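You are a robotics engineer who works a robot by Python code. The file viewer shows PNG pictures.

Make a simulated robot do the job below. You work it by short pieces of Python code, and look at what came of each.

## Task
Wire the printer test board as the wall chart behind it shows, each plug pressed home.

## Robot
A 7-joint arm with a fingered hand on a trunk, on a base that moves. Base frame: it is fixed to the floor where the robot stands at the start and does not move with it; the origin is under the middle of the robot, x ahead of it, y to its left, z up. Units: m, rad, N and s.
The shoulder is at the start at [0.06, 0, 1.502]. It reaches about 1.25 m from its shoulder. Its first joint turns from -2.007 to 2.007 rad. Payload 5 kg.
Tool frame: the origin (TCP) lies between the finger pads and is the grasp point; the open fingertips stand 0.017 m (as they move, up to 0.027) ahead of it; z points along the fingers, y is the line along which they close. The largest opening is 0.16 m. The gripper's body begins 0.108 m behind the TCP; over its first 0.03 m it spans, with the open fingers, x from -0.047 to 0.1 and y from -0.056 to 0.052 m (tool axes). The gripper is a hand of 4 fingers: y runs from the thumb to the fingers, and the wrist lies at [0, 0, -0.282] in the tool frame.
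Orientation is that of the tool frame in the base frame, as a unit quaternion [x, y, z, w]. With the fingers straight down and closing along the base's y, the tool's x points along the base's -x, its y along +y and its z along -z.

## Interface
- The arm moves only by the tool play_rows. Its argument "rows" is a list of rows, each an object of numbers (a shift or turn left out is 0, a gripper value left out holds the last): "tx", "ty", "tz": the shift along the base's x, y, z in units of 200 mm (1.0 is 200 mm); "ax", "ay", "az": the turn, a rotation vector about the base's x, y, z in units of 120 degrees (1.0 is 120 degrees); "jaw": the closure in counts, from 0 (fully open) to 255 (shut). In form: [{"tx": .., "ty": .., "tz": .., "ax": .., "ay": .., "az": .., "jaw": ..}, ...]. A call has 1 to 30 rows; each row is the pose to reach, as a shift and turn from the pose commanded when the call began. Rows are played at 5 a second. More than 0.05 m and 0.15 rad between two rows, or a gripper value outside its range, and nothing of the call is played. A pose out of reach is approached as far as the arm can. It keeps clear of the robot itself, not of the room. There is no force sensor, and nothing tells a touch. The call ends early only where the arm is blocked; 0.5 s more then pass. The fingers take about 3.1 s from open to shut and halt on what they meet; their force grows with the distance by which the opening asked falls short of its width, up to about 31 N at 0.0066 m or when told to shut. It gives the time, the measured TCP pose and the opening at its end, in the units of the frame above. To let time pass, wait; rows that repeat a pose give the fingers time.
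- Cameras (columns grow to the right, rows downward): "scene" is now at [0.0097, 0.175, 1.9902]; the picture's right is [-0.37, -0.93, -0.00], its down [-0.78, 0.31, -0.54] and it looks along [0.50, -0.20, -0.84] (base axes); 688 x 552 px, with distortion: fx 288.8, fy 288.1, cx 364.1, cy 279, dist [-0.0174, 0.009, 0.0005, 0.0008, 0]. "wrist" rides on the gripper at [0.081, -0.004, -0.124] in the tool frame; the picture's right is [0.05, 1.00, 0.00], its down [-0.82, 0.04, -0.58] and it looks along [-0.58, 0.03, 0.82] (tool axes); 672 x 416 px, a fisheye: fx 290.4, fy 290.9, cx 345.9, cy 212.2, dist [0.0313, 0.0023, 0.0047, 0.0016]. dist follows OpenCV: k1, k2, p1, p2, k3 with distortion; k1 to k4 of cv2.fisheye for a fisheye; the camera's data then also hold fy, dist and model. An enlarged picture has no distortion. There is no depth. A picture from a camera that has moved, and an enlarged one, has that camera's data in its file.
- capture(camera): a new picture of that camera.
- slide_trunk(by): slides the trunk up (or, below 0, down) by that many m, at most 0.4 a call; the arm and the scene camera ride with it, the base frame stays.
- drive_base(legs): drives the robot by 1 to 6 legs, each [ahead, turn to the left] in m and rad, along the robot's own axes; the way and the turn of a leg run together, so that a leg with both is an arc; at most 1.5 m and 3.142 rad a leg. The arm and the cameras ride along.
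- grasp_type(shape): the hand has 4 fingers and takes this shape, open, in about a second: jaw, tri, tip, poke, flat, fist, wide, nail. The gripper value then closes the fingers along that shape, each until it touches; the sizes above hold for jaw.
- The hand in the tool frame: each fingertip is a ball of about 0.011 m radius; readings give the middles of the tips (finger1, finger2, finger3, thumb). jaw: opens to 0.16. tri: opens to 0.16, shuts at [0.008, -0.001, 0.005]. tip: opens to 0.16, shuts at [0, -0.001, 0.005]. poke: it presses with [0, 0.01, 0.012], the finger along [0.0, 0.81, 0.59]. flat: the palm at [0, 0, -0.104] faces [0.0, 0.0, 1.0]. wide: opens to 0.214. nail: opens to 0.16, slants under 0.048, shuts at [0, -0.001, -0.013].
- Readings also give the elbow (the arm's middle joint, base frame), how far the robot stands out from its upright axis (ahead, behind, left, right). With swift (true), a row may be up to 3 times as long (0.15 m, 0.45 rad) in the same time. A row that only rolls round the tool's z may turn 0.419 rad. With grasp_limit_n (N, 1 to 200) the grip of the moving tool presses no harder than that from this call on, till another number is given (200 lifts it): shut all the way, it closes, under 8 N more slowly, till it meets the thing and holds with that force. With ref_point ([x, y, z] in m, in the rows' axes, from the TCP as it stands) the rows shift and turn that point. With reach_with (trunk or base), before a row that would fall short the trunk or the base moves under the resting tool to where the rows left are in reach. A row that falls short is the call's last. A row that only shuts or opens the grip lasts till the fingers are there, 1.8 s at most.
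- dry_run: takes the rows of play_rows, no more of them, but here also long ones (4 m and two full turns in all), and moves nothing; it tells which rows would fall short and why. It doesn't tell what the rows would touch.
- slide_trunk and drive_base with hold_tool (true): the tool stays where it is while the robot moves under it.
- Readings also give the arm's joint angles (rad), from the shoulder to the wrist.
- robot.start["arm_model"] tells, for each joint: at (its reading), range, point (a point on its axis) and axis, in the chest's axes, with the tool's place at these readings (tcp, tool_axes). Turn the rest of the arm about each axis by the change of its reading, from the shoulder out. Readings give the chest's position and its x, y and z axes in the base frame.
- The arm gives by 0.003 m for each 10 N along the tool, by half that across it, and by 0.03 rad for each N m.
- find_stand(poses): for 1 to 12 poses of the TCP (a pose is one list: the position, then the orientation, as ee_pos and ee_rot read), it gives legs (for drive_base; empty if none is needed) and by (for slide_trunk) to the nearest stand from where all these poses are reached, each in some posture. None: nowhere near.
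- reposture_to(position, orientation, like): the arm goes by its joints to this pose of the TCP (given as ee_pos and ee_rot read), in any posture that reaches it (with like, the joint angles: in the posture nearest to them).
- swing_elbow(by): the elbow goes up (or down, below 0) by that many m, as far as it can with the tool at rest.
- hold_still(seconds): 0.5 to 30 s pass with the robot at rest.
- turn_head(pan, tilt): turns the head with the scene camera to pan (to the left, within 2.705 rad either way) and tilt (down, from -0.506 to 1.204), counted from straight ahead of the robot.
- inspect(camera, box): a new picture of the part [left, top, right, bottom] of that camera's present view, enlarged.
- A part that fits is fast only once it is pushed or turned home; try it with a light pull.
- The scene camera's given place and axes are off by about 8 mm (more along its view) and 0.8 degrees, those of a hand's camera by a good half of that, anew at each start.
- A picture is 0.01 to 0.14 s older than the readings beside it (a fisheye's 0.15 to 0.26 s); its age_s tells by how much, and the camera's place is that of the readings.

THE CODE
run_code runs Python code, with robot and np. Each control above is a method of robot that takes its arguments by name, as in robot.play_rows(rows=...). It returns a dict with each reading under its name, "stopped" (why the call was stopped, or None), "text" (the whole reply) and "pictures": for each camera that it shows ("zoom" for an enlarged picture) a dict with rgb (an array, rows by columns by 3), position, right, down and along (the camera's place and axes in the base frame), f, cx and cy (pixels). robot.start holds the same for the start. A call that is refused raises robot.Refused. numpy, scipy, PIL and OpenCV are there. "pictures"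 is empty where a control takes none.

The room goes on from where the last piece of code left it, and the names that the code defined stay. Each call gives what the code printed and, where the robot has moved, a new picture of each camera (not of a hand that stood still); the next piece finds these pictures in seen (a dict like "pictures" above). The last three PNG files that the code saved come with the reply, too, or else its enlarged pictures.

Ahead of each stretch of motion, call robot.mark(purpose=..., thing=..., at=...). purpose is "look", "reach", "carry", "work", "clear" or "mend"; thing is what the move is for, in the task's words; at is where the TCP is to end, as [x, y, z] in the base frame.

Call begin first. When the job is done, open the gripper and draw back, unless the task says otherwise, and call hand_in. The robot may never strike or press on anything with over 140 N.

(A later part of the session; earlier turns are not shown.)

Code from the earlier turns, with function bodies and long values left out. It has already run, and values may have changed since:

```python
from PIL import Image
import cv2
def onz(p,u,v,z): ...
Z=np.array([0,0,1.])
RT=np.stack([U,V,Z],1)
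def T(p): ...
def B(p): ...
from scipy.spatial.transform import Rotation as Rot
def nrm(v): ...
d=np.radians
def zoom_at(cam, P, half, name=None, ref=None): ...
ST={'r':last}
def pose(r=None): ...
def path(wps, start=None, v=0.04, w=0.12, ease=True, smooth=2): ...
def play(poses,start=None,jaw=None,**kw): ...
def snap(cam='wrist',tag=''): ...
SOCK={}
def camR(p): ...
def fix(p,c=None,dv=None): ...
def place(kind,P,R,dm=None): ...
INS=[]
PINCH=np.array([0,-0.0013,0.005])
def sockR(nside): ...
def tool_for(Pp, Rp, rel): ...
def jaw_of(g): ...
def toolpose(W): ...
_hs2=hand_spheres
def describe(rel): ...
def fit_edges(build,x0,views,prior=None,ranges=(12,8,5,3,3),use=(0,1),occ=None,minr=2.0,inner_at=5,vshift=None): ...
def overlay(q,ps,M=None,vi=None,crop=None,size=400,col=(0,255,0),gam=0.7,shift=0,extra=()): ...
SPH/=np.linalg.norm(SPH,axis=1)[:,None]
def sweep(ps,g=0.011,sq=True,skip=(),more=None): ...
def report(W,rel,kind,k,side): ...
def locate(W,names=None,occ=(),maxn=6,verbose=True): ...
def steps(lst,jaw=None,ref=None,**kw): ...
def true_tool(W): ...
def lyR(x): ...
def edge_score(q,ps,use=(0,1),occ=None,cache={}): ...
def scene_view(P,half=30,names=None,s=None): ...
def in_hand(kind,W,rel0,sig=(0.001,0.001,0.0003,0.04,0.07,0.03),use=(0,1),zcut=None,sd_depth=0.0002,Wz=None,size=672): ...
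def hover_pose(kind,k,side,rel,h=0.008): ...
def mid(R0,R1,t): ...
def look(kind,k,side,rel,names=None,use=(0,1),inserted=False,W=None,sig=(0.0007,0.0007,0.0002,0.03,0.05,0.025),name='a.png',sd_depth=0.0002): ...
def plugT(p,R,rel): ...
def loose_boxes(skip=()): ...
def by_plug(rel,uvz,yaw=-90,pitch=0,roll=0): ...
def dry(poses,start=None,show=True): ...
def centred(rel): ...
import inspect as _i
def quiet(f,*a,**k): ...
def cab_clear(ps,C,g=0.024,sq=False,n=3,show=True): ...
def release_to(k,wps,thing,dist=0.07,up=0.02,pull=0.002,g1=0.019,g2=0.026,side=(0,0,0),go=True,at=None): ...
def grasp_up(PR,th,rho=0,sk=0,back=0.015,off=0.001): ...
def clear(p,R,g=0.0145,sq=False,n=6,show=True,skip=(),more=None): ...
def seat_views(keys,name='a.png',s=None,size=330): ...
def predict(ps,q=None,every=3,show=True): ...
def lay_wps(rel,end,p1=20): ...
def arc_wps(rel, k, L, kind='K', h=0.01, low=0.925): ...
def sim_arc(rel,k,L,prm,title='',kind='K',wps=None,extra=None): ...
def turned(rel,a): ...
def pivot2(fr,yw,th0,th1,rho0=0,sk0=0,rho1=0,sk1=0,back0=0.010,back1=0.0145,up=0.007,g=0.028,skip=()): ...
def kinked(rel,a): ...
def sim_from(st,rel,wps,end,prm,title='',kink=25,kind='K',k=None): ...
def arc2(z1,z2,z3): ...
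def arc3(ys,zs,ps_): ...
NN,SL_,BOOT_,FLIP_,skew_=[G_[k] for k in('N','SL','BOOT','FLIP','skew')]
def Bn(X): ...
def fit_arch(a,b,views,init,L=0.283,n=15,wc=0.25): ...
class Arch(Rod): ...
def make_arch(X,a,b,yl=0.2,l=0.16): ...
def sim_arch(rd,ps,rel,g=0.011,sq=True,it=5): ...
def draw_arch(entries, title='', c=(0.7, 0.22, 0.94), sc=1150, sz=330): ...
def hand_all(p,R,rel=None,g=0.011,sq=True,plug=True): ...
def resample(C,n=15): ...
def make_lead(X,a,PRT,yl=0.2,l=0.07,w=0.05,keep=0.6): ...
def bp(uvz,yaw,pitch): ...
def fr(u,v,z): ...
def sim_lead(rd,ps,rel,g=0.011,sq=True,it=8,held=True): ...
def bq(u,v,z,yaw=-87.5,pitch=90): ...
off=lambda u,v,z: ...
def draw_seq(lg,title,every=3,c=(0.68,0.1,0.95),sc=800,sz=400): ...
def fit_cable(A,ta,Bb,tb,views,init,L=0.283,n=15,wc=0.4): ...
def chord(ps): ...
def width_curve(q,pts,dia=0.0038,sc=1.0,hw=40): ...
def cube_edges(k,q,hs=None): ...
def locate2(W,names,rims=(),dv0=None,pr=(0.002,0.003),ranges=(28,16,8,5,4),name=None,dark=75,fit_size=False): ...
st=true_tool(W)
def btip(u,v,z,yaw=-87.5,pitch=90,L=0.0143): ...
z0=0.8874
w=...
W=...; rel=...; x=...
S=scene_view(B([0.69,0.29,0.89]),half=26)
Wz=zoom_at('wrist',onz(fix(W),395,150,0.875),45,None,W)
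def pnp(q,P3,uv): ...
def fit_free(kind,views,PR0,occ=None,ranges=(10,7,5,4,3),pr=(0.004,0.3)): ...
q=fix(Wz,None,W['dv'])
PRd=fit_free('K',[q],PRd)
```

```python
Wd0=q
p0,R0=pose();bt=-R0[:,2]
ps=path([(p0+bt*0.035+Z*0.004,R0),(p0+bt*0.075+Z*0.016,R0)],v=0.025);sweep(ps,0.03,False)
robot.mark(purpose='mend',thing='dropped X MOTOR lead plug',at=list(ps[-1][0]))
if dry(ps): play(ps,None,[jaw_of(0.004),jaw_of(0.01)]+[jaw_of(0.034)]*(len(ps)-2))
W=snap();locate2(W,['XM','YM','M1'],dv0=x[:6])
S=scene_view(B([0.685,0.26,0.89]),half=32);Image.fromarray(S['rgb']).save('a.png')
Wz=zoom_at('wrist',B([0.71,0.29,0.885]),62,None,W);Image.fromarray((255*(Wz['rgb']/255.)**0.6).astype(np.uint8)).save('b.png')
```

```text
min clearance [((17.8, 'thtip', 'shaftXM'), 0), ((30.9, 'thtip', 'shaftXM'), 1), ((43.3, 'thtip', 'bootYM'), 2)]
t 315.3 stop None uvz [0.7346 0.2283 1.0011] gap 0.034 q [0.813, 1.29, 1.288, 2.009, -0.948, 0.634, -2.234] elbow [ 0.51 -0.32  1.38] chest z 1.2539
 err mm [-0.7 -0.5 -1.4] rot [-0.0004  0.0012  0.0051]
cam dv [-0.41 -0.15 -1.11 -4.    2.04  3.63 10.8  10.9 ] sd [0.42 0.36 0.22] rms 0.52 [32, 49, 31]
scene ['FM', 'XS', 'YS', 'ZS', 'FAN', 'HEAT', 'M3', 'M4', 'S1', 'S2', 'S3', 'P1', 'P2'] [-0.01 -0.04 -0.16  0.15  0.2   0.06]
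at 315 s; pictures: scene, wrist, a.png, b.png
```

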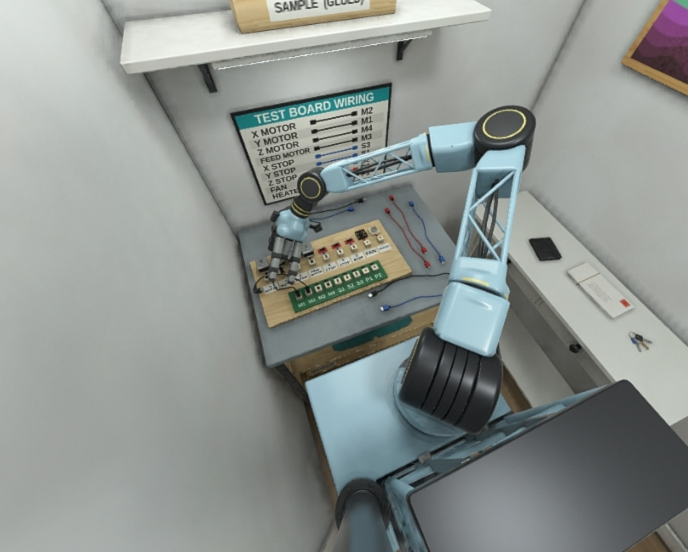

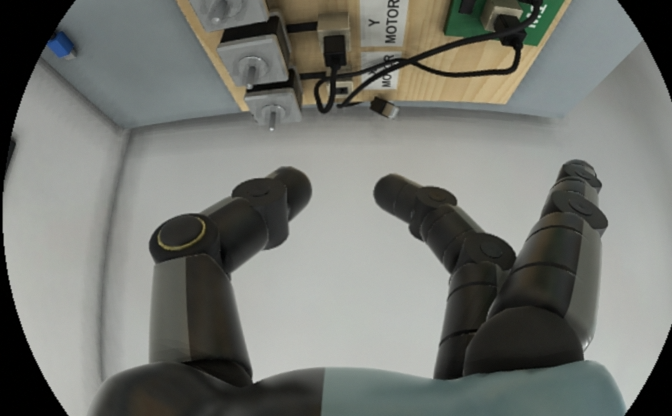

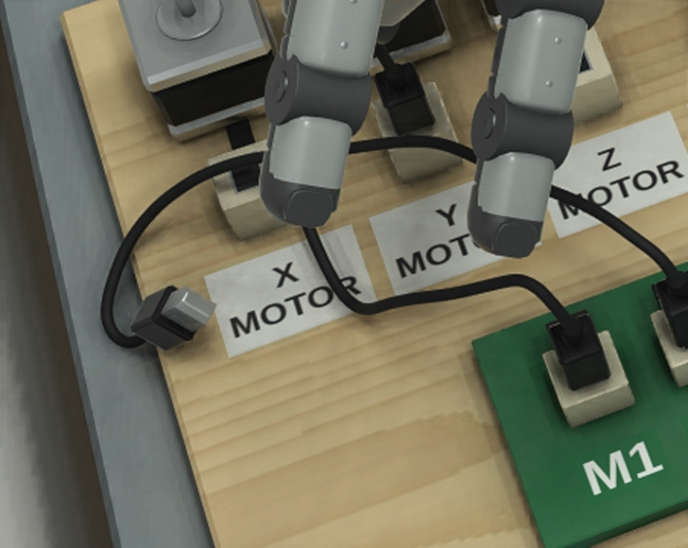

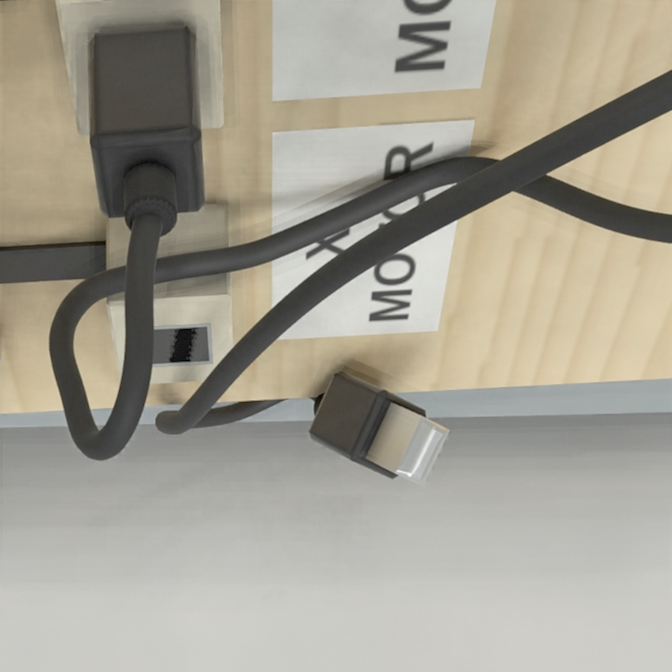

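```python
q2=fix(Wz,None,W['dv'])
Sz=scene_view(PRd[0],half=10)
PRd=fit_free('K',[Wd0,q2,Sz],PRd,ranges=(20,14,10,7,5,4,3))
Image.fromarray(np.hstack([overlay(v,place('K',*PRd),size=400) for v in(Wd0,q2,Sz)])).save('a.png')
Pd,Rd=T(PRd[0]),RT.T@PRd[1]
XD=fit_cable(SOCK['M2']+[0,0,0.028],[0,0,1],Pd-Rd[:,0]*BOOT_,Rd[:,0],[(S,[(670,265),(620,225),(560,192),(470,155),(410,143),(355,150),(260,162),(200,180),(150,215),(115,265),(108,310),(125,340)]),(q2,[(660,92),(580,135),(500,178),(420,222),(340,270),(270,330),(215,385),(185,420),(165,422),(220,415),(275,403)])],
 [SOCK['M2']+[0,0,0.028],(0.65,0.175,0.93),(0.69,0.22,0.925),(0.715,0.27,0.91),(0.735,0.31,0.89),(0.73,0.335,0.865),Pd-Rd[:,0]*BOOT_]);print(np.round(XD,3))
XY=fit_cable(SOCK['M1']+[0,0,0.026],[0,0,1],SOCK['YM']+[0,0,0.026],[0,0,-1],[(S,[(565,318),(540,290),(500,282),(440,293),(390,305),(360,305),(335,280),(310,230),(388,62)]),(q2,[(660,225),(590,208),(530,180),(480,165),(430,177),(350,210),(260,252),(180,266),(100,283),(68,320),(64,380),(85,440),(105,447),(128,400),(142,300),(148,240)])],
 [SOCK['M1']+[0,0,0.026],(0.64,0.21,0.925),(0.665,0.24,0.90),(0.69,0.26,0.875),(0.73,0.262,0.885),(0.755,0.255,0.90),(0.75,0.25,0.935),(0.741,0.23,0.935),SOCK['YM']+[0,0,0.026]]);print(np.round(XY,3))
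```

```text
scene ['FM', 'XS', 'YS', 'ZS', 'FAN', 'HEAT', 'M3', 'M4', 'S1', 'S2', 'S3', 'P1', 'P2'] [-0.01 -0.04 -0.16  0.15  0.2   0.06]
front [0.6919 0.3119 0.8856] axis [-0.46 -0.56  0.69] y [-0.44 -0.53 -0.72] z [ 0.77 -0.64 -0.  ] sd [0.02 0.07 0.04] rms 0.81 low 0.8675
cost 14.5
[[0.623 0.161 0.915]
 [0.637 0.168 0.928]
 [0.653 0.181 0.93 ]
 [0.67  0.191 0.926]
 [0.685 0.204 0.923]
 [0.699 0.218 0.92 ]
 [0.71  0.234 0.914]
 [0.718 0.251 0.907]
 [0.726 0.269 0.903]
 [0.734 0.286 0.895]
 [0.74  0.302 0.884]
 [0.74  0.32  0.875]
 [0.731 0.334 0.863]
 [0.713 0.34  0.856]
 [0.704 0.326 0.868]]
cost 24.0
[[0.622 0.197 0.913]
 [0.634 0.206 0.927]
 [0.643 0.223 0.922]
 [0.653 0.235 0.908]
 [0.662 0.247 0.896]
 [0.674 0.254 0.881]
 [0.689 0.262 0.869]
 [0.708 0.267 0.874]
 [0.727 0.269 0.88 ]
 [0.747 0.267 0.885]
 [0.755 0.263 0.903]
 [0.752 0.257 0.922]
 [0.746 0.244 0.936]
 [0.74  0.225 0.933]
 [0.738 0.225 0.913]]
at 315 s; pictures: a.png
```

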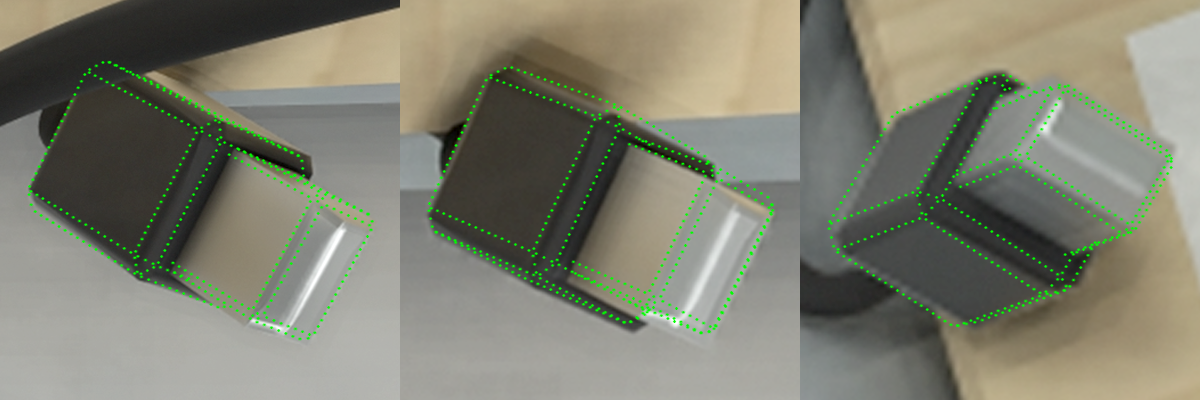

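```python
PRm=(B(SOCK['M2'])+Z*0.002,sockR('R'))
gp,gR=grasp_up(PRm,d(33),0,d(2),back=0.0135,off=0.0);relm=(gR.T@(PRm[0]-gp),gR.T@PRm[1]);describe(relm)
clear(gp,gR,0.026,False,skip=('M2','plugM2','bootM2'));clear(gp-Z*0.002,gR,0.011,True,skip=('M2','plugM2','bootM2'))
st=true_tool(W);bt=-gR[:,2]
ps=path([(gp+bt*0.085+Z*0.012+B([0.02,0,0]),gR),(gp+bt*0.045+Z*0.002,gR),(gp+bt*0.014,gR)],st,v=0.035);ps+=[ps[-1]]
sweep(ps,0.028,False);cab_clear(ps+[(gp,gR)],XD,0.028);cab_clear(ps,XY,0.028);predict(ps,show=False)
robot.mark(purpose='mend',thing='M2 plug, lifted 2 mm by the cable',at=list(gp))
if dry(ps,st): play(ps,st,jaw_of(0.027))
W=snap();locate(W,['M3','M4','ZM','FM','S1'])
Wz=zoom_at('wrist',B(SOCK['M2'])+Z*0.01,56,None,W);Image.fromarray(overlay(fix(Wz,None,W['dv']),place('K',*PRm),size=600,crop=300)).save('a.png')
print(T(true_tool(W)[0]-gp))
```

```text
theta 33.0 rho -0.0 skew 2.0  pinch in plug mm [-13.5   0.   -0. ] tip in tool [13.5  -2.17 25.78]
   [(18.3, 'thtip', 'pcb'), (19.3, 'thtip', 'M3'), (20.2, 'thtip', 'M1'), (20.6, 'f2tip', 'pcb'), (21.5, 'f2tip', 'M1'), (21.5, 'thtip', 'plugM1')]
   [(15.9, 'thtip', 'M3'), (16.6, 'thtip', 'pcb'), (16.9, 'thtip', 'M1'), (17.8, 'f2tip', 'M1'), (18.3, 'thtip', 'plugM1'), (18.4, 'f2tip', 'pcb')]
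  min clearance [((7.6, 'thtip', 'plugM2'), 9), ((7.6, 'thtip', 'plugM2'), 10), ((11.4, 'thtip', 'plugM2'), 8)]
  cable [(np.float64(8.7), 9, 'thtip', [0.633, 0.165, 0.926]), (np.float64(8.7), 10, 'thtip', [0.633, 0.165, 0.926]), (np.float64(8.8), 8, 'thtip', [0.636, 0.167, 0.927])]
  cable [(np.float64(35.9), 9, 'thtip', [0.624, 0.197, 0.918]), (np.float64(35.9), 10, 'thtip', [0.624, 0.197, 0.918]), (np.float64(39.5), 8, 'thtip', [0.626, 0.198, 0.921])]
  elbow max v -0.34 max u 0.50  min q6 0.55  q7 -2.38..-2.24  q5 -1.15..-0.94
t 317.9 stop None uvz [0.6243 0.1529 0.917 ] gap 0.0275 q [0.937, 1.262, 1.134, 2.241, -1.148, 0.55, -2.238] elbow [ 0.47 -0.36  1.39] chest z 1.2519
 err mm [ 1.3  2.6 -1.8] rot [-0.0021  0.0017 -0.0016]
cam  M3:26/0.09 M4:29/0.06 ZM:29/0.07 FM:24/0.08 dv [ 0.96 -0.03  0.3  -1.11  2.51  1.32] sd [0.21 0.19 0.18]
[ 0.0009 -0.0061  0.0109]
at 318 s; pictures: scene, wrist, a.png
```

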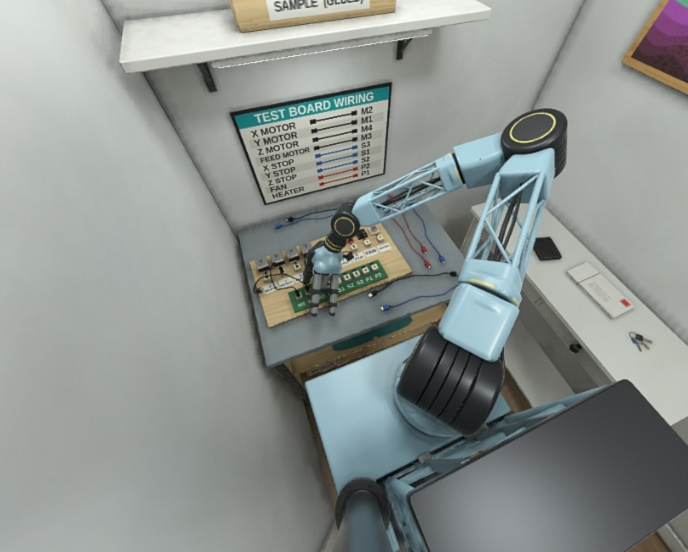

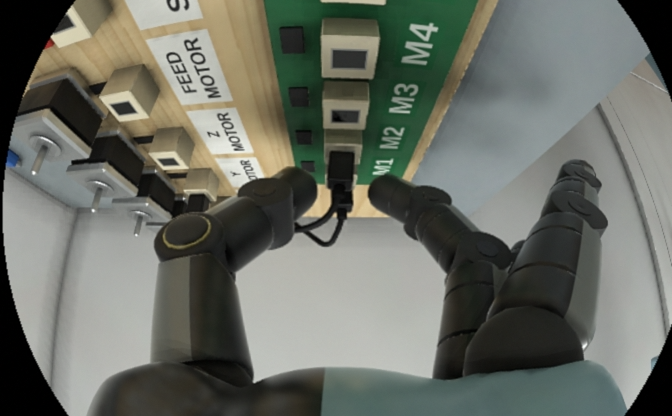

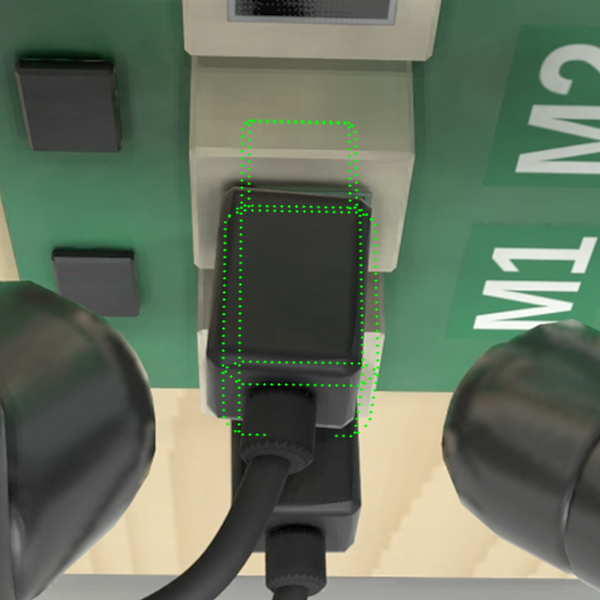

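```python
st=true_tool(W);g1=gp-Z*0.0013
ps=[((st[0]+g1)/2,gR),(g1,gR),(g1,gR),(g1,gR),(g1,gR)];play(ps,st,[jaw_of(0.025),jaw_of(0.022),jaw_of(0.022),255,255],grasp_limit_n=18)
robot.mark(purpose='work',thing='press M2 plug home',at=list(g1))
steps([(0,0,z) for z in(-0.002,-0.0045,-0.006,-0.006,-0.002,0.0012,0.0012)],jaw=255,grasp_limit_n=26)
W,rel3=look('K','M2','R',centred(relm),inserted=True,names=['M3','M4','ZM','FM'])
```

```text
t 320.4 stop None uvz [0.6226 0.1568 0.9062] gap 0.0122 q [0.913, 1.267, 1.108, 2.238, -1.173, 0.525, -2.218] elbow [ 0.48 -0.36  1.39] chest z 1.2519
 err mm [ 0.3 -1.2  0.4] rot [-0.002   0.0009  0.0011]
t 321.9 stop None uvz [0.6234 0.1573 0.9045] gap 0.0121 q [0.911, 1.265, 1.105, 2.239, -1.176, 0.52, -2.217] elbow [ 0.48 -0.36  1.39] chest z 1.2517
search 0.77 (next -) [  0.    1.4   0.   14.4 -10.6   8. ]
d [ 0.1  -0.12 -0.23 -0.87  7.87 -9.  ] depth -0.25 rms 0.38 n 120
 theta 33.2 rho 0.8 skew 1.9  pinch in plug mm [-13.4   0.3  -0.3] tip in tool [13.73 -1.86 25.54]
cam  M3:27/0.08 M4:31/0.14 ZM:23/0.07 FM:25/0.06 dv [-1.71 -1.6   0.39 -0.57  0.63  2.34] sd [0.19 0.17 0.18]
tip - socket mm [ -0.25  -0.75 -11.69] front [-0.22 -0.7   0.14] rot err deg [-0.27  0.14 -0.83]
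at 322 s; pictures: scene, wrist, a.png
```

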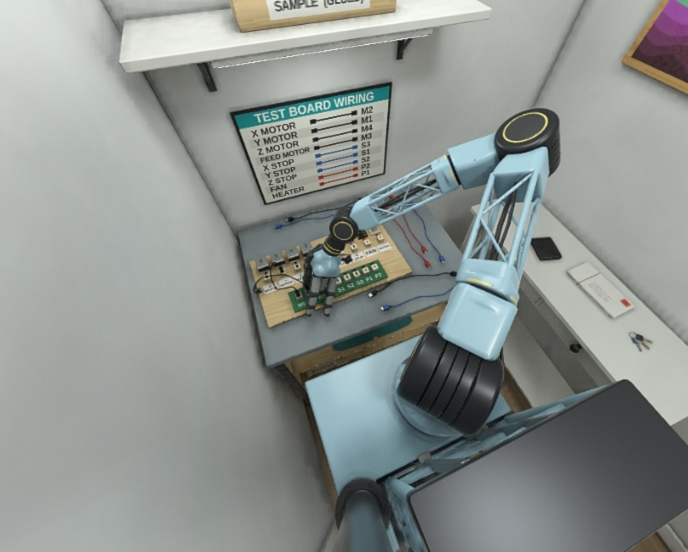

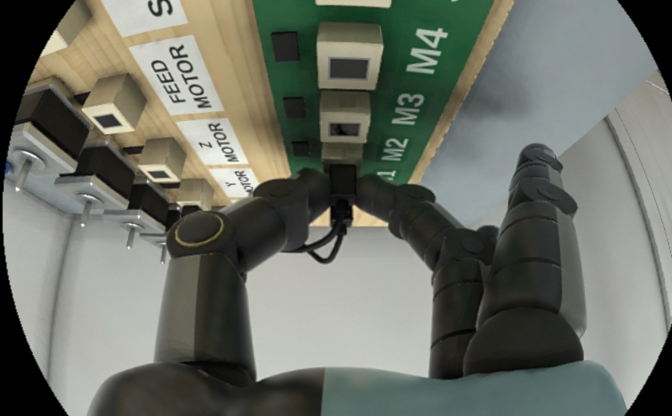

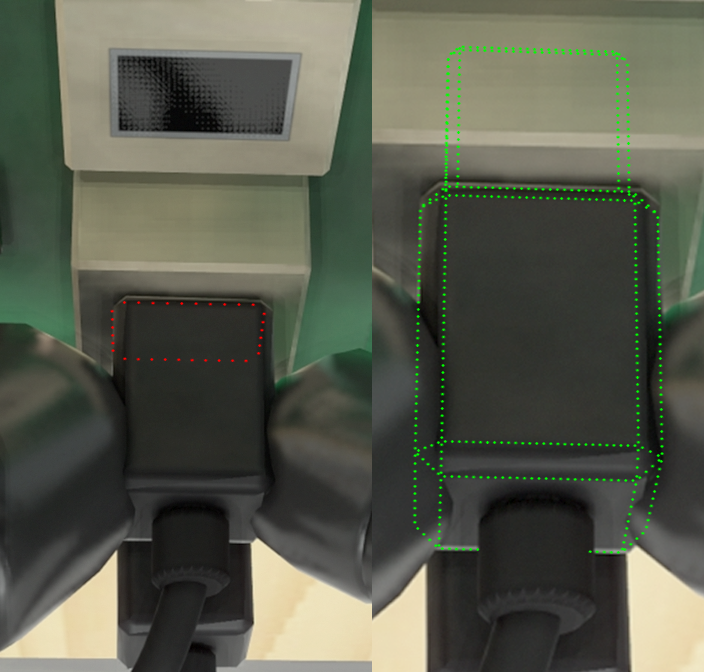

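```python
def hand_R(beta,lean,rho):
    # thumb toward azimuth beta, fingers side raised by rho, hand leaning to the camera side by lean
    y=-np.array([np.cos(d(beta))*np.cos(d(rho)),np.sin(d(beta))*np.cos(d(rho)),-np.sin(d(rho))]);dn=nrm(-Z-y*(y@-Z));x0=np.cross(y,dn)
    z=dn*np.cos(d(lean))-x0*np.sin(d(lean));return RT@np.stack([np.cross(y,z),y,z],1)
print(np.round(RT.T@hand_R(0,38,0),2))
Pd,Rd=PRd;res=[]
for beta in(-30,-25,-20,-15,-10,-5):
  for lean in(10,20,30,40,50,60):
    for rho in(0,5,10,15,20):
      for bk,yo in((0.007,0.0),(0.006,-0.002),(0.008,-0.003)):
        R=hand_R(beta,lean,rho);p=Pd-Rd[:,0]*bk+Rd[:,1]*yo-R@PINCH
        a=clear(p,R,0.028,False,show=False)[0];b=clear(p,R,0.012,True,show=False)[0]
        if min(a[0],b[0])<1: continue
        c=min(cab_clear([(p,R)],XD[:-1],0.028,show=False));yl=Rd.T@R[:,1];al=R.T@Rd[:,0]
        res.append((round(abs(yl[2]),2),beta,lean,rho,bk,yo,a,b,c[0],c[2],np.round(yl,2).tolist(),round(np.degrees(np.arctan2(al[0],al[2])))))
res.sort(reverse=True)
for r_ in res[:14]: print(r_)
```

```text
[[ 0.   -1.   -0.  ]
 [-0.79  0.    0.62]
 [-0.62  0.   -0.79]]
(np.float64(0.82), -5, 20, 5, 0.008, -0.003, (1.3, 'thtip', 'board'), (2.0, 'thtip', 'board'), np.float64(-4.1), 'thdip', [0.47, 0.33, -0.82], 158)
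(np.float64(0.82), -5, 10, 5, 0.008, -0.003, (1.4, 'thtip', 'board'), (2.1, 'thtip', 'board'), np.float64(-1.0), 'thdip', [0.47, 0.33, -0.82], 148)
(np.float64(0.82), -5, 10, 5, 0.006, -0.002, (2.0, 'thtip', 'board'), (2.7, 'thtip', 'board'), np.float64(-1.2), 'thdip', [0.47, 0.33, -0.82], 148)
at 322 s; pictures: none, as the robot has not moved
```

```python
print(ST['r']['fingertips'],ST['r']['finger_gap'])
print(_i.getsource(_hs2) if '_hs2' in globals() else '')
for beta,lean,rho in((-15,20,5),(-15,45,8),(-25,45,8),(-25,60,10),(-35,60,10)):
    R=hand_R(beta,lean,rho);p=Pd-Rd[:,0]*0.006-Rd[:,1]*0.002-R@PINCH;print(beta,lean,rho,np.round(Rd.T@R[:,1],2));clear(p,R,0.028,False,n=4);clear(p,R,0.012,True,n=4)
```

```text
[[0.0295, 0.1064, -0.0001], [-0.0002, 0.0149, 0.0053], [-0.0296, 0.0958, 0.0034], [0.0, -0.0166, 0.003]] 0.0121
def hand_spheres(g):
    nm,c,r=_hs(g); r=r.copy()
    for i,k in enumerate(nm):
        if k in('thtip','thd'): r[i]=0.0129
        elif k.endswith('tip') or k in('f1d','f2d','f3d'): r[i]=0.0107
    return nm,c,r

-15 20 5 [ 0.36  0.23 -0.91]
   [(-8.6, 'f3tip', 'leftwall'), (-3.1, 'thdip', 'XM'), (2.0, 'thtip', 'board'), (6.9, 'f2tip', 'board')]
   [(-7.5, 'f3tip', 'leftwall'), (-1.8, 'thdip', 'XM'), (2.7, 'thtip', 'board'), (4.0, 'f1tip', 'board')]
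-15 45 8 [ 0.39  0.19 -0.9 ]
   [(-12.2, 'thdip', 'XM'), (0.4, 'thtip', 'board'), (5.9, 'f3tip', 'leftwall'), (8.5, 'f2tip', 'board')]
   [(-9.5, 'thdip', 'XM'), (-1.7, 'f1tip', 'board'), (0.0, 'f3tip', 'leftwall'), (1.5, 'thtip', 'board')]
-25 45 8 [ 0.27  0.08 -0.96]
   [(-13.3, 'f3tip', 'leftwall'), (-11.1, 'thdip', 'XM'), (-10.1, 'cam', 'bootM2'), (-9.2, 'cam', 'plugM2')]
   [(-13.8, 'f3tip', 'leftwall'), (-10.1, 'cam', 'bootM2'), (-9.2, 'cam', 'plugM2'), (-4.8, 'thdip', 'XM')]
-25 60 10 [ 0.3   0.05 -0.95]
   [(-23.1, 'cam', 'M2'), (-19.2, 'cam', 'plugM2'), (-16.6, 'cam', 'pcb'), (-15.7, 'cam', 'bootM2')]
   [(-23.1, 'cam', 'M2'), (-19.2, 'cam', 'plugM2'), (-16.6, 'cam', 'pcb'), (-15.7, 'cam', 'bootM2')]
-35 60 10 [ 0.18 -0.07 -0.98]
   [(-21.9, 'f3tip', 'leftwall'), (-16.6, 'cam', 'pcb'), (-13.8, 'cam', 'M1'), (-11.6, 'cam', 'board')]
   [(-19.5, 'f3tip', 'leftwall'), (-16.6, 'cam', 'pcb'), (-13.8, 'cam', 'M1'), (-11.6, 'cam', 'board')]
at 322 s; pictures: none, as the robot has not moved
```

```python
R=hand_R(-5,15,4);gp=Pd-Rd[:,0]*0.0085-Rd[:,1]*0.0025-R@PINCH;gR=R
clear(gp,gR,0.031,False,n=4);clear(gp,gR,0.016,True,n=4);cab_clear([(gp,gR)],XD[:-1],0.031)
hov=(gp-gR[:,2]*0.03,gR);p0,R0=pose()
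INS.remove('M2')
w=[(B([0.655,0.20,1.0]),mid(R0,gR,0.6)),(gp-gR[:,2]*0.075+B([0,-0.008,0]),gR),hov]
ps=release_to('M2',w,'dropped X MOTOR lead plug',dist=0.055,up=0.012,pull=0.0018,g2=0.032,go=False);predict(ps,show=False);cab_clear(ps[3:],XD,0.032);cab_clear(ps[3:],XY,0.032)
```

```text
[(1.0, 'thtip', 'board'), (3.1, 'thdip', 'XM'), (5.1, 'f2tip', 'board'), (6.4, 'f3dip', 'leftwall')]
   [(1.5, 'thtip', 'board'), (3.5, 'f1tip', 'board'), (3.9, 'thdip', 'XM'), (4.6, 'f2tip', 'board')]
  cable [(np.float64(-2.9), 0, 'thdip', [0.738, 0.297, 0.887])]
  min clearance [((14.3, 'thtip', 'XM'), 9), ((14.3, 'thtip', 'XM'), 10), ((14.7, 'f2tip', 'bootM2'), 0)]
  wrist max z near shelf None max u 0.711 max v 0.234
14 rows True
  elbow max v -0.13 max u 0.59  min q6 0.52  q7 -2.31..-1.78  q5 -1.18..-1.02
  cable [(np.float64(10.8), 9, 'thtip', [0.736, 0.29, 0.893]), (np.float64(10.8), 10, 'thtip', [0.736, 0.29, 0.893]), (np.float64(11.6), 0, 'thtip', [0.636, 0.167, 0.927])]
  cable [(np.float64(25.4), 8, 'thdip', [0.752, 0.258, 0.922]), (np.float64(26.5), 9, 'thdip', [0.753, 0.259, 0.918]), (np.float64(26.5), 10, 'thdip', [0.753, 0.259, 0.918])]
at 322 s; pictures: scene, wrist
```

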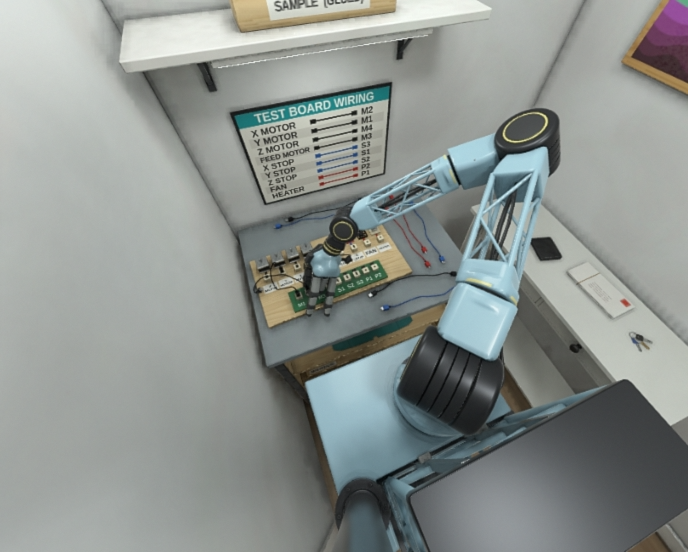

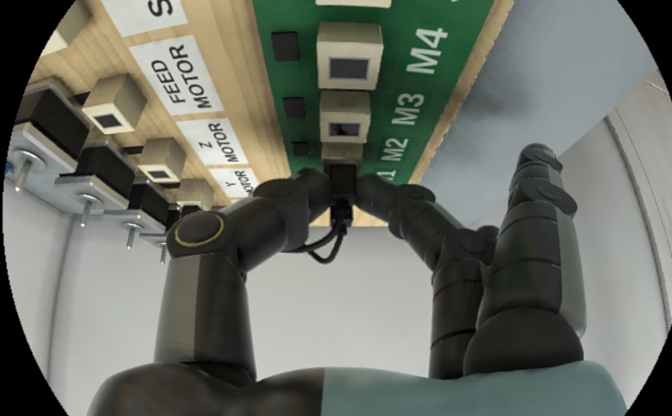

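```python
release_to('M2',w,'dropped X MOTOR lead plug',dist=0.055,up=0.012,pull=0.0018,g2=0.032,at=gp)
W=snap();x=locate2(W,['XM','YM','M1'],rims=['XM'],name='b.png')
Wz=zoom_at('wrist',PRd[0],50,None,W);q3=fix(Wz,None,W['dv'])
PRd2=fit_free('K',[q3],PRd,pr=(0.001,0.1));Image.fromarray(np.hstack([overlay(q3,place('K',*PRd),size=500,crop=250),overlay(q3,place('K',*PRd2),size=500,crop=250)])).save('a.png')
print(T(true_tool(W)[0]-gp))
```

```text
min clearance [((14.3, 'thtip', 'XM'), 9), ((14.3, 'thtip', 'XM'), 10), ((14.7, 'f2tip', 'bootM2'), 0)]
  wrist max z near shelf None max u 0.711 max v 0.234
14 rows True
t 323.4 stop None uvz [0.6253 0.1306 0.9598] gap 0.0318 q [1.021, 1.232, 1.232, 2.255, -1.054, 0.632, -2.304] elbow [ 0.44 -0.38  1.4 ] chest z 1.2503
 err mm [-0.7  2.9 -0.3] rot [-0.003  -0.0008  0.0014]
t 325.5 stop None uvz [0.6972 0.309  0.9143] gap 0.0326 q [0.358, 1.114, 1.023, 1.951, -1.121, 0.686, -1.789] elbow [ 0.59 -0.12  1.45] chest z 1.2516
 err mm [ 0.1  0.2 -1. ] rot [-0.005   0.0008  0.0053]
cam dv [ 2.15  2.18 -0.75  0.19 -4.49  2.18 10.8  10.9 ] sd [0.31 0.28 0.15] rms 0.60 [68, 58, 7]
front [0.6917 0.3095 0.8897] axis [-0.43 -0.55  0.72] y [-0.43 -0.58 -0.69] z [ 0.8  -0.6   0.01] sd [0.03 0.15 0.17] rms 0.84 low 0.8713
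[ 0.     -0.0074  0.0303]
at 325 s; pictures: scene, wrist, b.png, a.png
```

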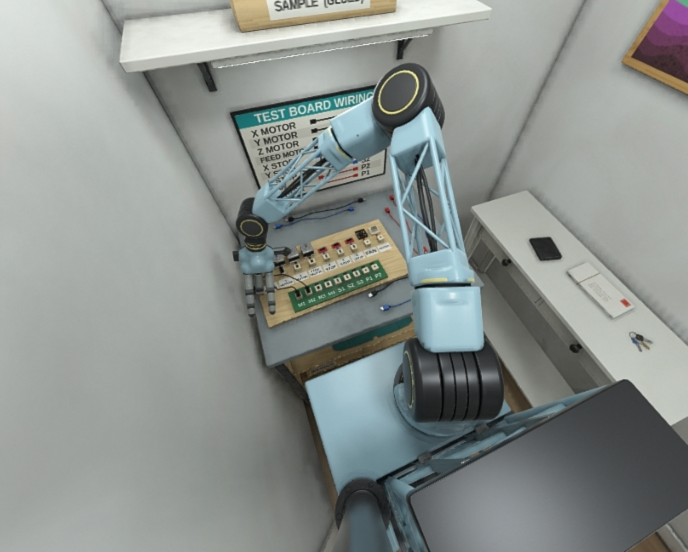

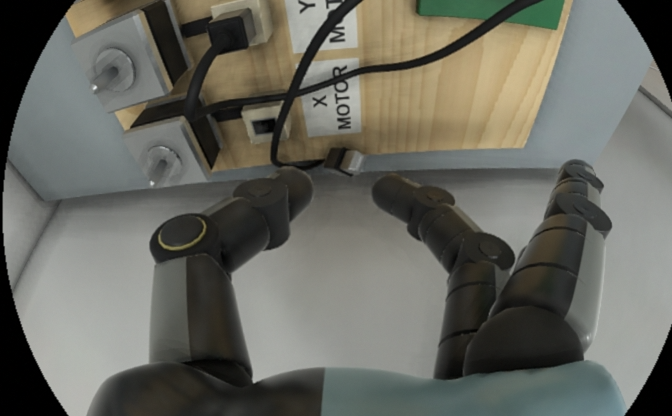

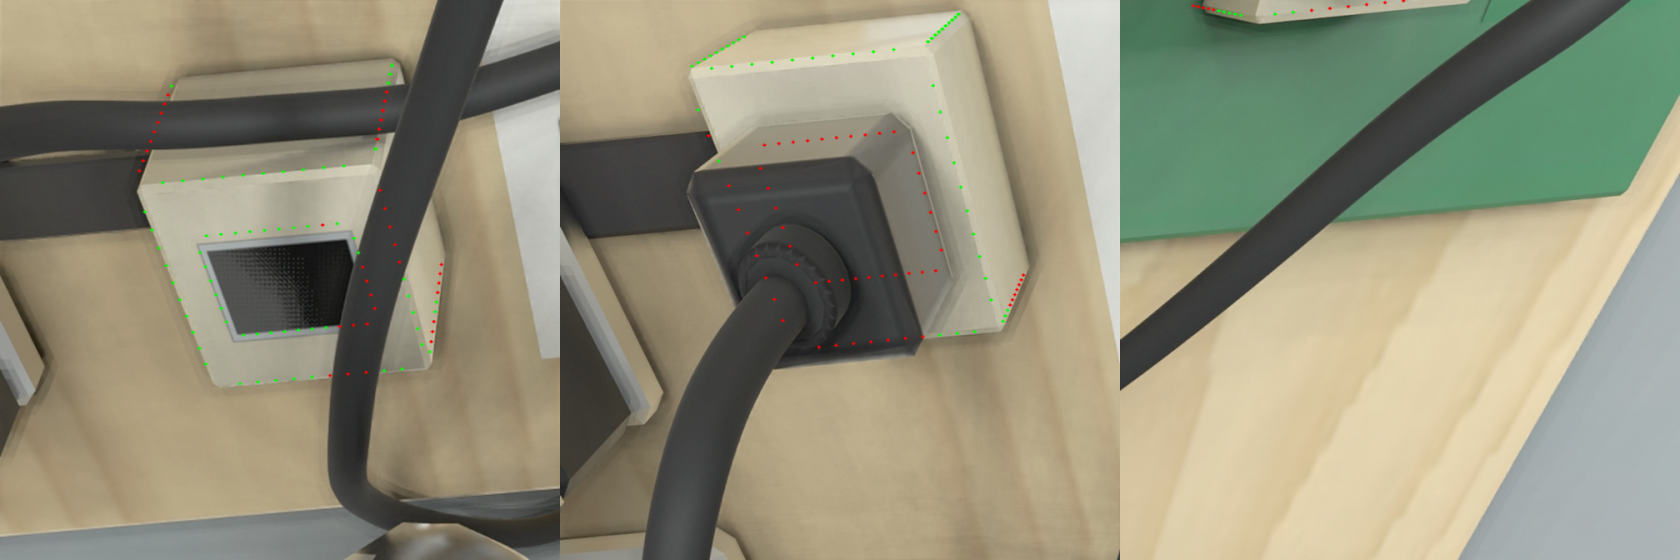

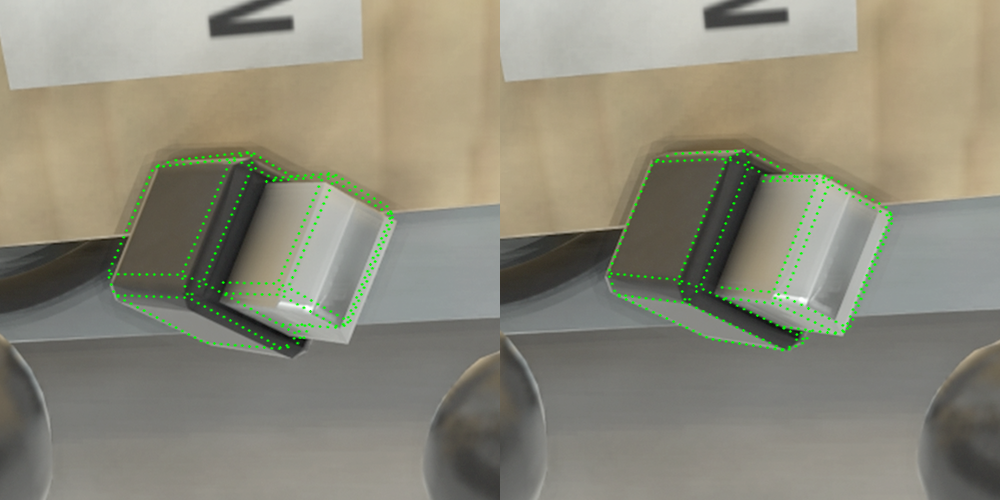

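```python
best=None
for dy in(0,0.001,-0.001,-0.002):
    xx=quiet(locate2,W,['XM','YM'],rims=['XM'],dv0=np.array([0,dy,0,0,0,0.]),ranges=(20,12,8,5,4));qq=fix(Wz,None,xx[:6]);sc=edge_score(qq,place('K',*PRd),(0,1),None);print(np.round(xx*1000,2),round(sc),np.round(T(true_tool(W)[0]-gp)*1000,1))
locate(W,['XM']);print(np.round(T(true_tool(W)[0]-gp)*1000,1),edge_score(fix(Wz,None,W['dv']),place('K',*PRd),(0,1),None))
W['dv']=np.zeros(6);print(np.round(T(true_tool(W)[0]-gp)*1000,1))
```

```text
[ 0.66  1.31 -1.11 -1.33  1.54  1.82 10.8  10.9 ] 782 [ 0.5 -8.  30. ]
[ 1.61  2.12 -0.42 -0.27 -5.14  4.09 10.8  10.9 ] 650 [ 0.6 -7.1 30. ]
[ 0.45  0.89 -0.77 -1.24  3.26  0.6  10.8  10.9 ] 686 [ 0.5 -8.1 29.4]
[ 1.53 -0.78 -2.18 -1.25 -6.32  4.6  10.8  10.9 ] 406 [  0.7 -10.2  29. ]
cam  XM:25/0.04 dv [ 0.94  0.94 -0.19 -0.78  0.54 -0.04] sd [0.42 0.41 0.86]
[ 0.4 -7.6 29. ] 710.7612614186335
[ 1.3 -8.2 28. ]
at 325 s; pictures: 1118_zoom.png, 1119_zoom.png, 1120_zoom.png
```

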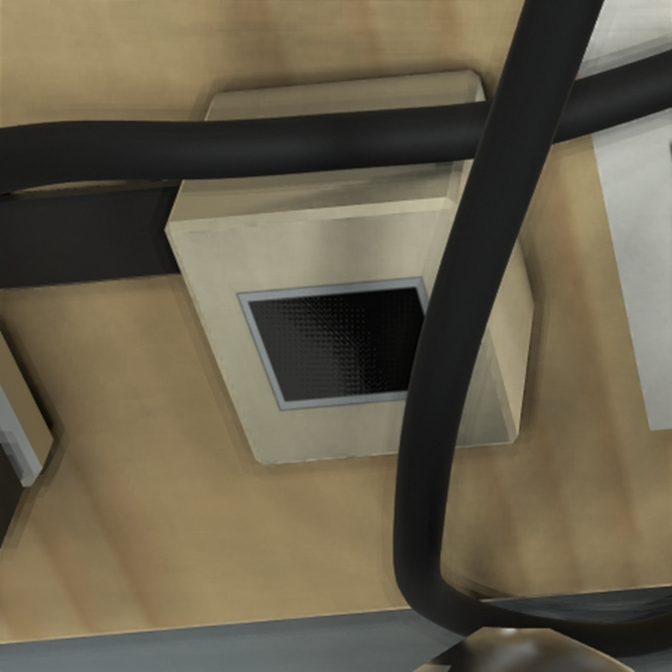

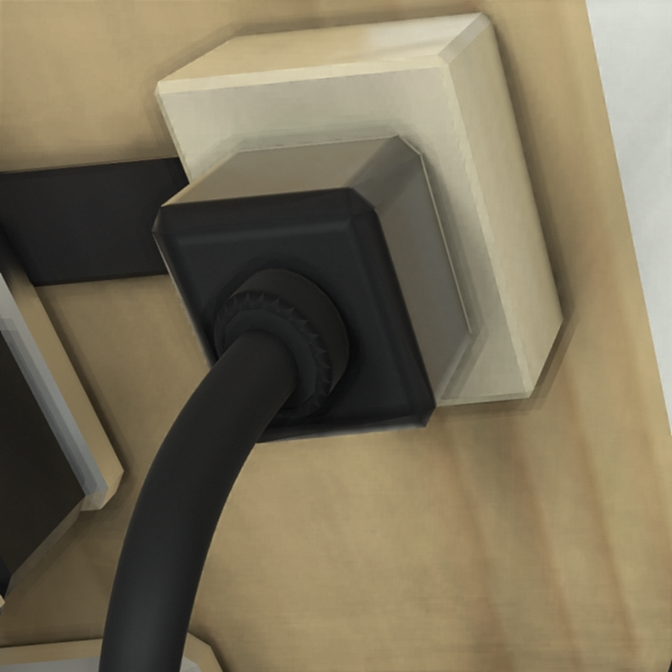

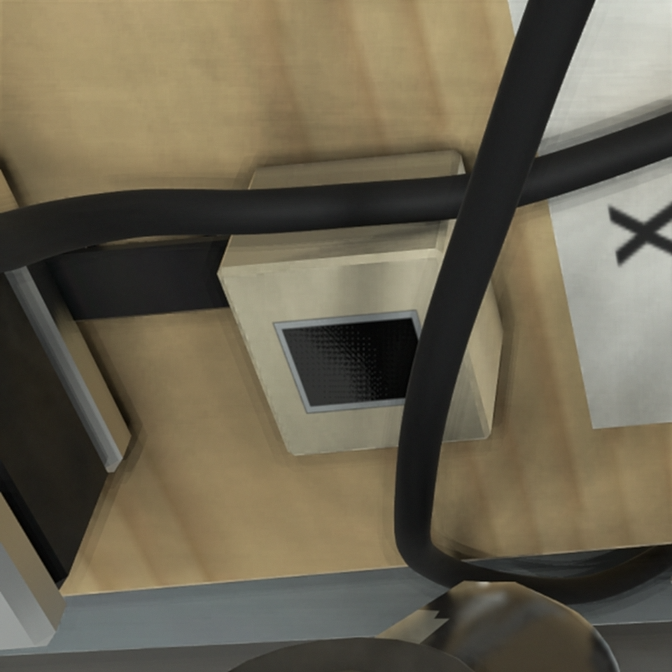

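```python
W['dv']=np.array([0.66,1.31,-1.11,-1.33,1.54,1.82])/1000;st=true_tool(W);bt=-gR[:,2]
dn=[(gp+bt*0.019,gR),(gp+bt*0.008,gR),(gp+bt*0.002,gR),(gp,gR)];up=[(gp+Z*0.006+B([0,-0.001,0]),gR),(gp+Z*0.018+B([-0.004,-0.006,0]),gR),(gp+Z*0.032+B([-0.012,-0.014,0]),gR),(gp+Z*0.038+B([-0.016,-0.018,0]),gR)]
robot.mark(purpose='mend',thing='pick up the dropped X MOTOR lead plug',at=list(gp))
play(dn+[(gp,gR)]*2+up,st,[jaw_of(0.031)]*4+[255]*6,grasp_limit_n=12)
W=snap();Wz=zoom_at('wrist',pose()[0],56,None,W);Image.fromarray((255*(Wz['rgb']/255.)**0.7).astype(np.uint8)).save('a.png')
```

```text
t 329.4 stop None uvz [0.6792 0.298  0.9223] gap 0.0099 q [0.391, 1.084, 1.035, 2.014, -1.138, 0.66, -1.751] elbow [ 0.58 -0.14  1.46] chest z 1.2507
 err mm [-0.6 -0.8 -2.1] rot [ 0.0037 -0.0062 -0.0031]
at 329 s; pictures: scene, wrist, a.png
```

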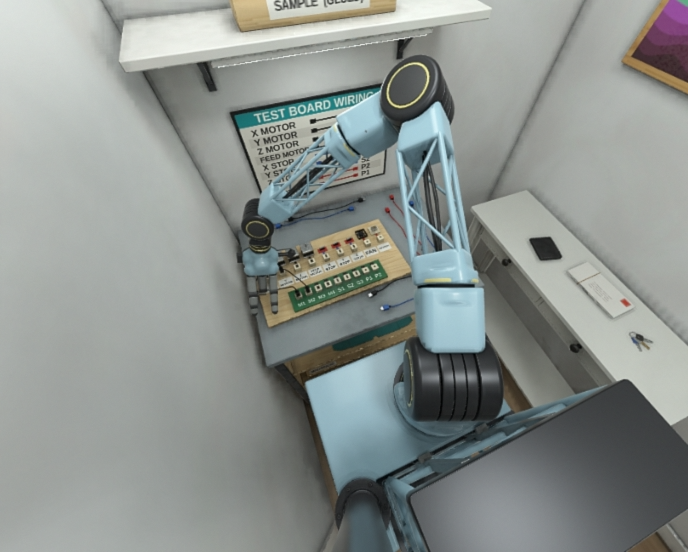

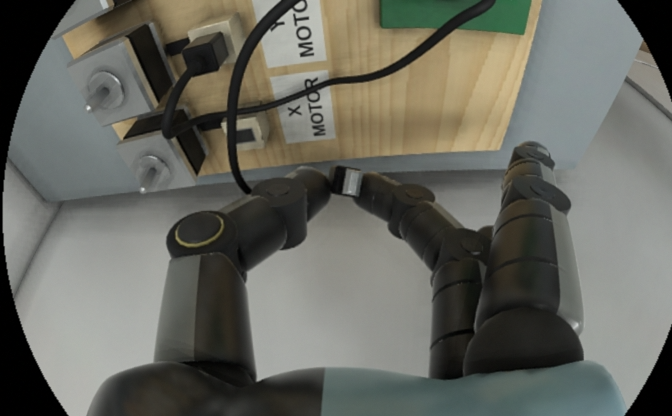

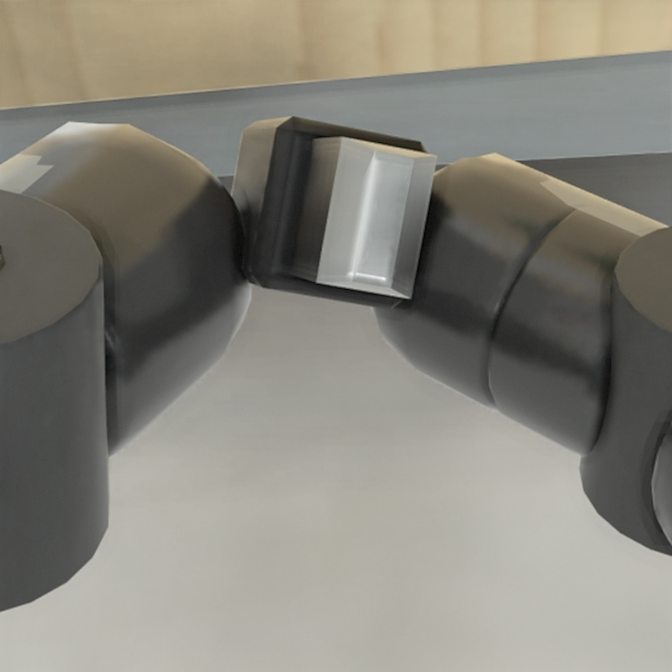

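```python
q=fix(Wz)
PRh=pnp(q,[(.0118,.00585,.00405),(.0118,.00585,-.00405),(.0118,-.00585,-.00405),(.0118,-.00585,.00405),(-.0016,.0058,.0071),(-.0016,-.0058,.0071),(-.0183,.0058,.0071),(0,.00585,.00405)],[(343,137),(437,155),(412,299),(318,281),(280,122),(252,272),(247,125),(315,140)])
P,R=toolpose(W);ft=np.array(W['rd']['fingertips']);occ=[P+R@ft[3]+SPH*0.013,P+R@ft[1]+SPH*0.011]
PRh=fit_free('K',[q],PRh,ranges=(6,4,3))
relz=(R.T@(PRh[0]-P),R.T@PRh[1]);print('tips in plug',np.round((ft[[3,1]]-relz[0])@relz[1]*1000,1));print(np.round(relz[1],2))
S=scene_view(B([0.68,0.25,0.91]),half=40)
Image.fromarray(np.hstack([overlay(q,place('K',*PRh),size=548),S['rgb']])).save('a.png')
```

```text
front [0.6771 0.2873 0.9234] axis [-0.2  -0.66  0.72] y [-0.24 -0.68 -0.69] z [ 0.95 -0.32 -0.02] sd [0.03 0.11 0.11] rms 0.63 low 0.9049
tips in plug [[-14.   -8.2  17.8]
 [ -8.7  -2.8 -16. ]]
[[ 0.47  0.86  0.21]
 [ 0.19  0.13 -0.97]
 [-0.86  0.49 -0.1 ]]
scene ['ZM', 'FM', 'XS', 'YS', 'ZS', 'FAN', 'HEAT', 'M3', 'M4', 'S1', 'S2', 'S3', 'P1', 'P2'] [ 0.01 -0.05 -0.02  0.03  0.24  0.11]
at 329 s; pictures: a.png
```

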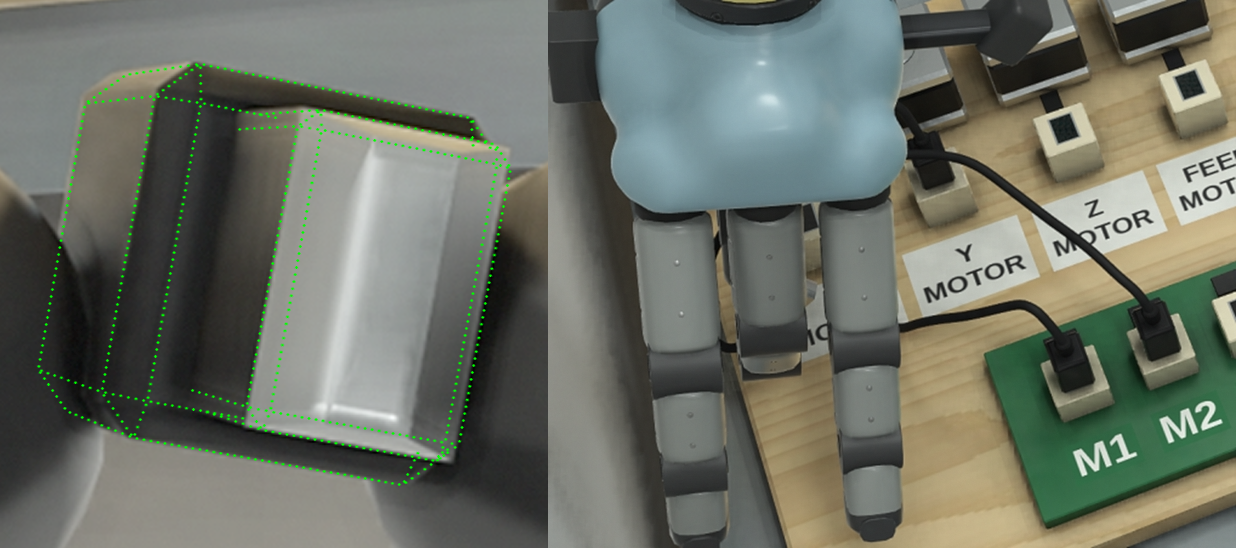

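```python
p0,R0=pose();Pn,Rn=plugT(p0,R0,relz);print(Pn,np.degrees(Rot.from_matrix(Rn).as_euler('ZYX')))
def bz(u,v,z,yaw,pitch,roll): return by_plug(relz,(u,v,z),yaw=yaw,pitch=pitch,roll=roll)
w=[bz(0.62,0.27,0.965,-107,-40,-90),bz(0.535,0.20,0.975,-107,-28,-92),bz(0.485,0.07,0.96,-110,-18,-110),bz(0.462,-0.035,0.95,-116,-14,-150),bz(0.453,-0.072,0.945,-120,-14,-172),bz(0.466,-0.02,0.935,-113,-15,-175),bz(0.476,0.03,0.918,-106,-17,-174)]
ps=path(w,v=0.035,w=0.13);sweep(ps,0.01,True,more=loose_boxes());predict(ps);print(dry(ps),len(ps))
print(np.round([np.linalg.norm(plugT(p,R,relz)[0]-plugT(p,R,relz)[1][:,0]*0.026-SOCK['M2']-[0,0,0.04]) for p,R in ps],3))
print(np.round(RT.T@ps[-1][1],2));clear(*ps[-1],0.02,False,more=loose_boxes())
XH=XD.copy();sh=Pn-Rn[:,0]*BOOT_-XD[-1];XH+=sh*np.linspace(0,1,15)[:,None]**1.5
ims=[]
for yl in(0.35,0.15):
    rd=make_lead(resample(XH),'M2',(Pn,Rn),yl=yl,keep=0.9);lg=sim_lead(rd,[(p0,R0)]+ps,relz,it=14);ims.append(np.hstack([draw_seq(lg,'yl%.2f'%yl,sz=330,sc=680,c=(0.6,0.12,0.93)),draw_arch(lg[-1],'',sz=330,sc=1000,c=(0.52,0.06,0.92))]))
Image.fromarray(np.vstack(ims)).save('a.png')
```

```text
[0.677  0.2881 0.9221] [-107.2602  -46.2684  -91.5021]
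  min clearance [((7.1, 'thpip', 'table'), 23), ((10.4, 'thpip', 'table'), 22), ((12.5, 'thpip', 'B0L'), 21)]
0 [ 0.42  1.06  1.05  2.06 -1.15  0.63 -1.74] [ 0.57 -0.14  1.48] 
3 [ 0.6   0.93  1.09  2.34 -1.27  0.38 -1.63] [ 0.51 -0.2   1.53] 
6 [ 0.92  0.97  1.1   2.54 -1.36  0.2  -1.72] [ 0.44 -0.31  1.52] 
9 [ 1.41  1.34  1.19  2.53 -1.04  0.53 -2.22] [ 0.27 -0.48  1.35] 
12 [ 1.61  1.5   1.17  2.4  -0.77  0.79 -2.34] [ 0.17 -0.5   1.27] 
15 [ 1.71  1.58  1.11  2.27 -0.56  0.97 -2.31] [ 0.12 -0.5   1.23] 
18 [ 1.78  1.61  1.03  2.16 -0.39  1.08 -2.21] [ 0.08 -0.49  1.21] 
21 [ 1.58  1.65  0.99  2.14 -0.38  1.05 -2.11] [ 0.18 -0.5   1.19] 
23 [ 1.49  1.67  0.99  2.13 -0.41  1.03 -2.09] [ 0.23 -0.49  1.18] 
  elbow max v -0.14 max u 0.57  min q6 0.14  q7 -2.34..-1.57  q5 -1.44..-0.35
True 24
[0.151 0.138 0.128 0.118 0.11  0.108 0.109 0.114 0.126 0.143 0.158 0.173 0.187 0.2   0.213 0.225 0.238 0.252 0.261 0.26  0.227 0.199 0.184 0.177]
[[-0.95 -0.2  -0.25]
 [-0.28  0.16  0.95]
 [-0.15  0.97 -0.2 ]]
   [(3.6, 'thpip', 'table'), (11.0, 'thpip', 'K1Lb'), (13.1, 'thp', 'K1L'), (27.0, 'thpip', 'B0Lb'), (29.8, 'body', 'K1L'), (29.8, 'body', 'board')]
at 329 s; pictures: scene, wrist, a.png
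```

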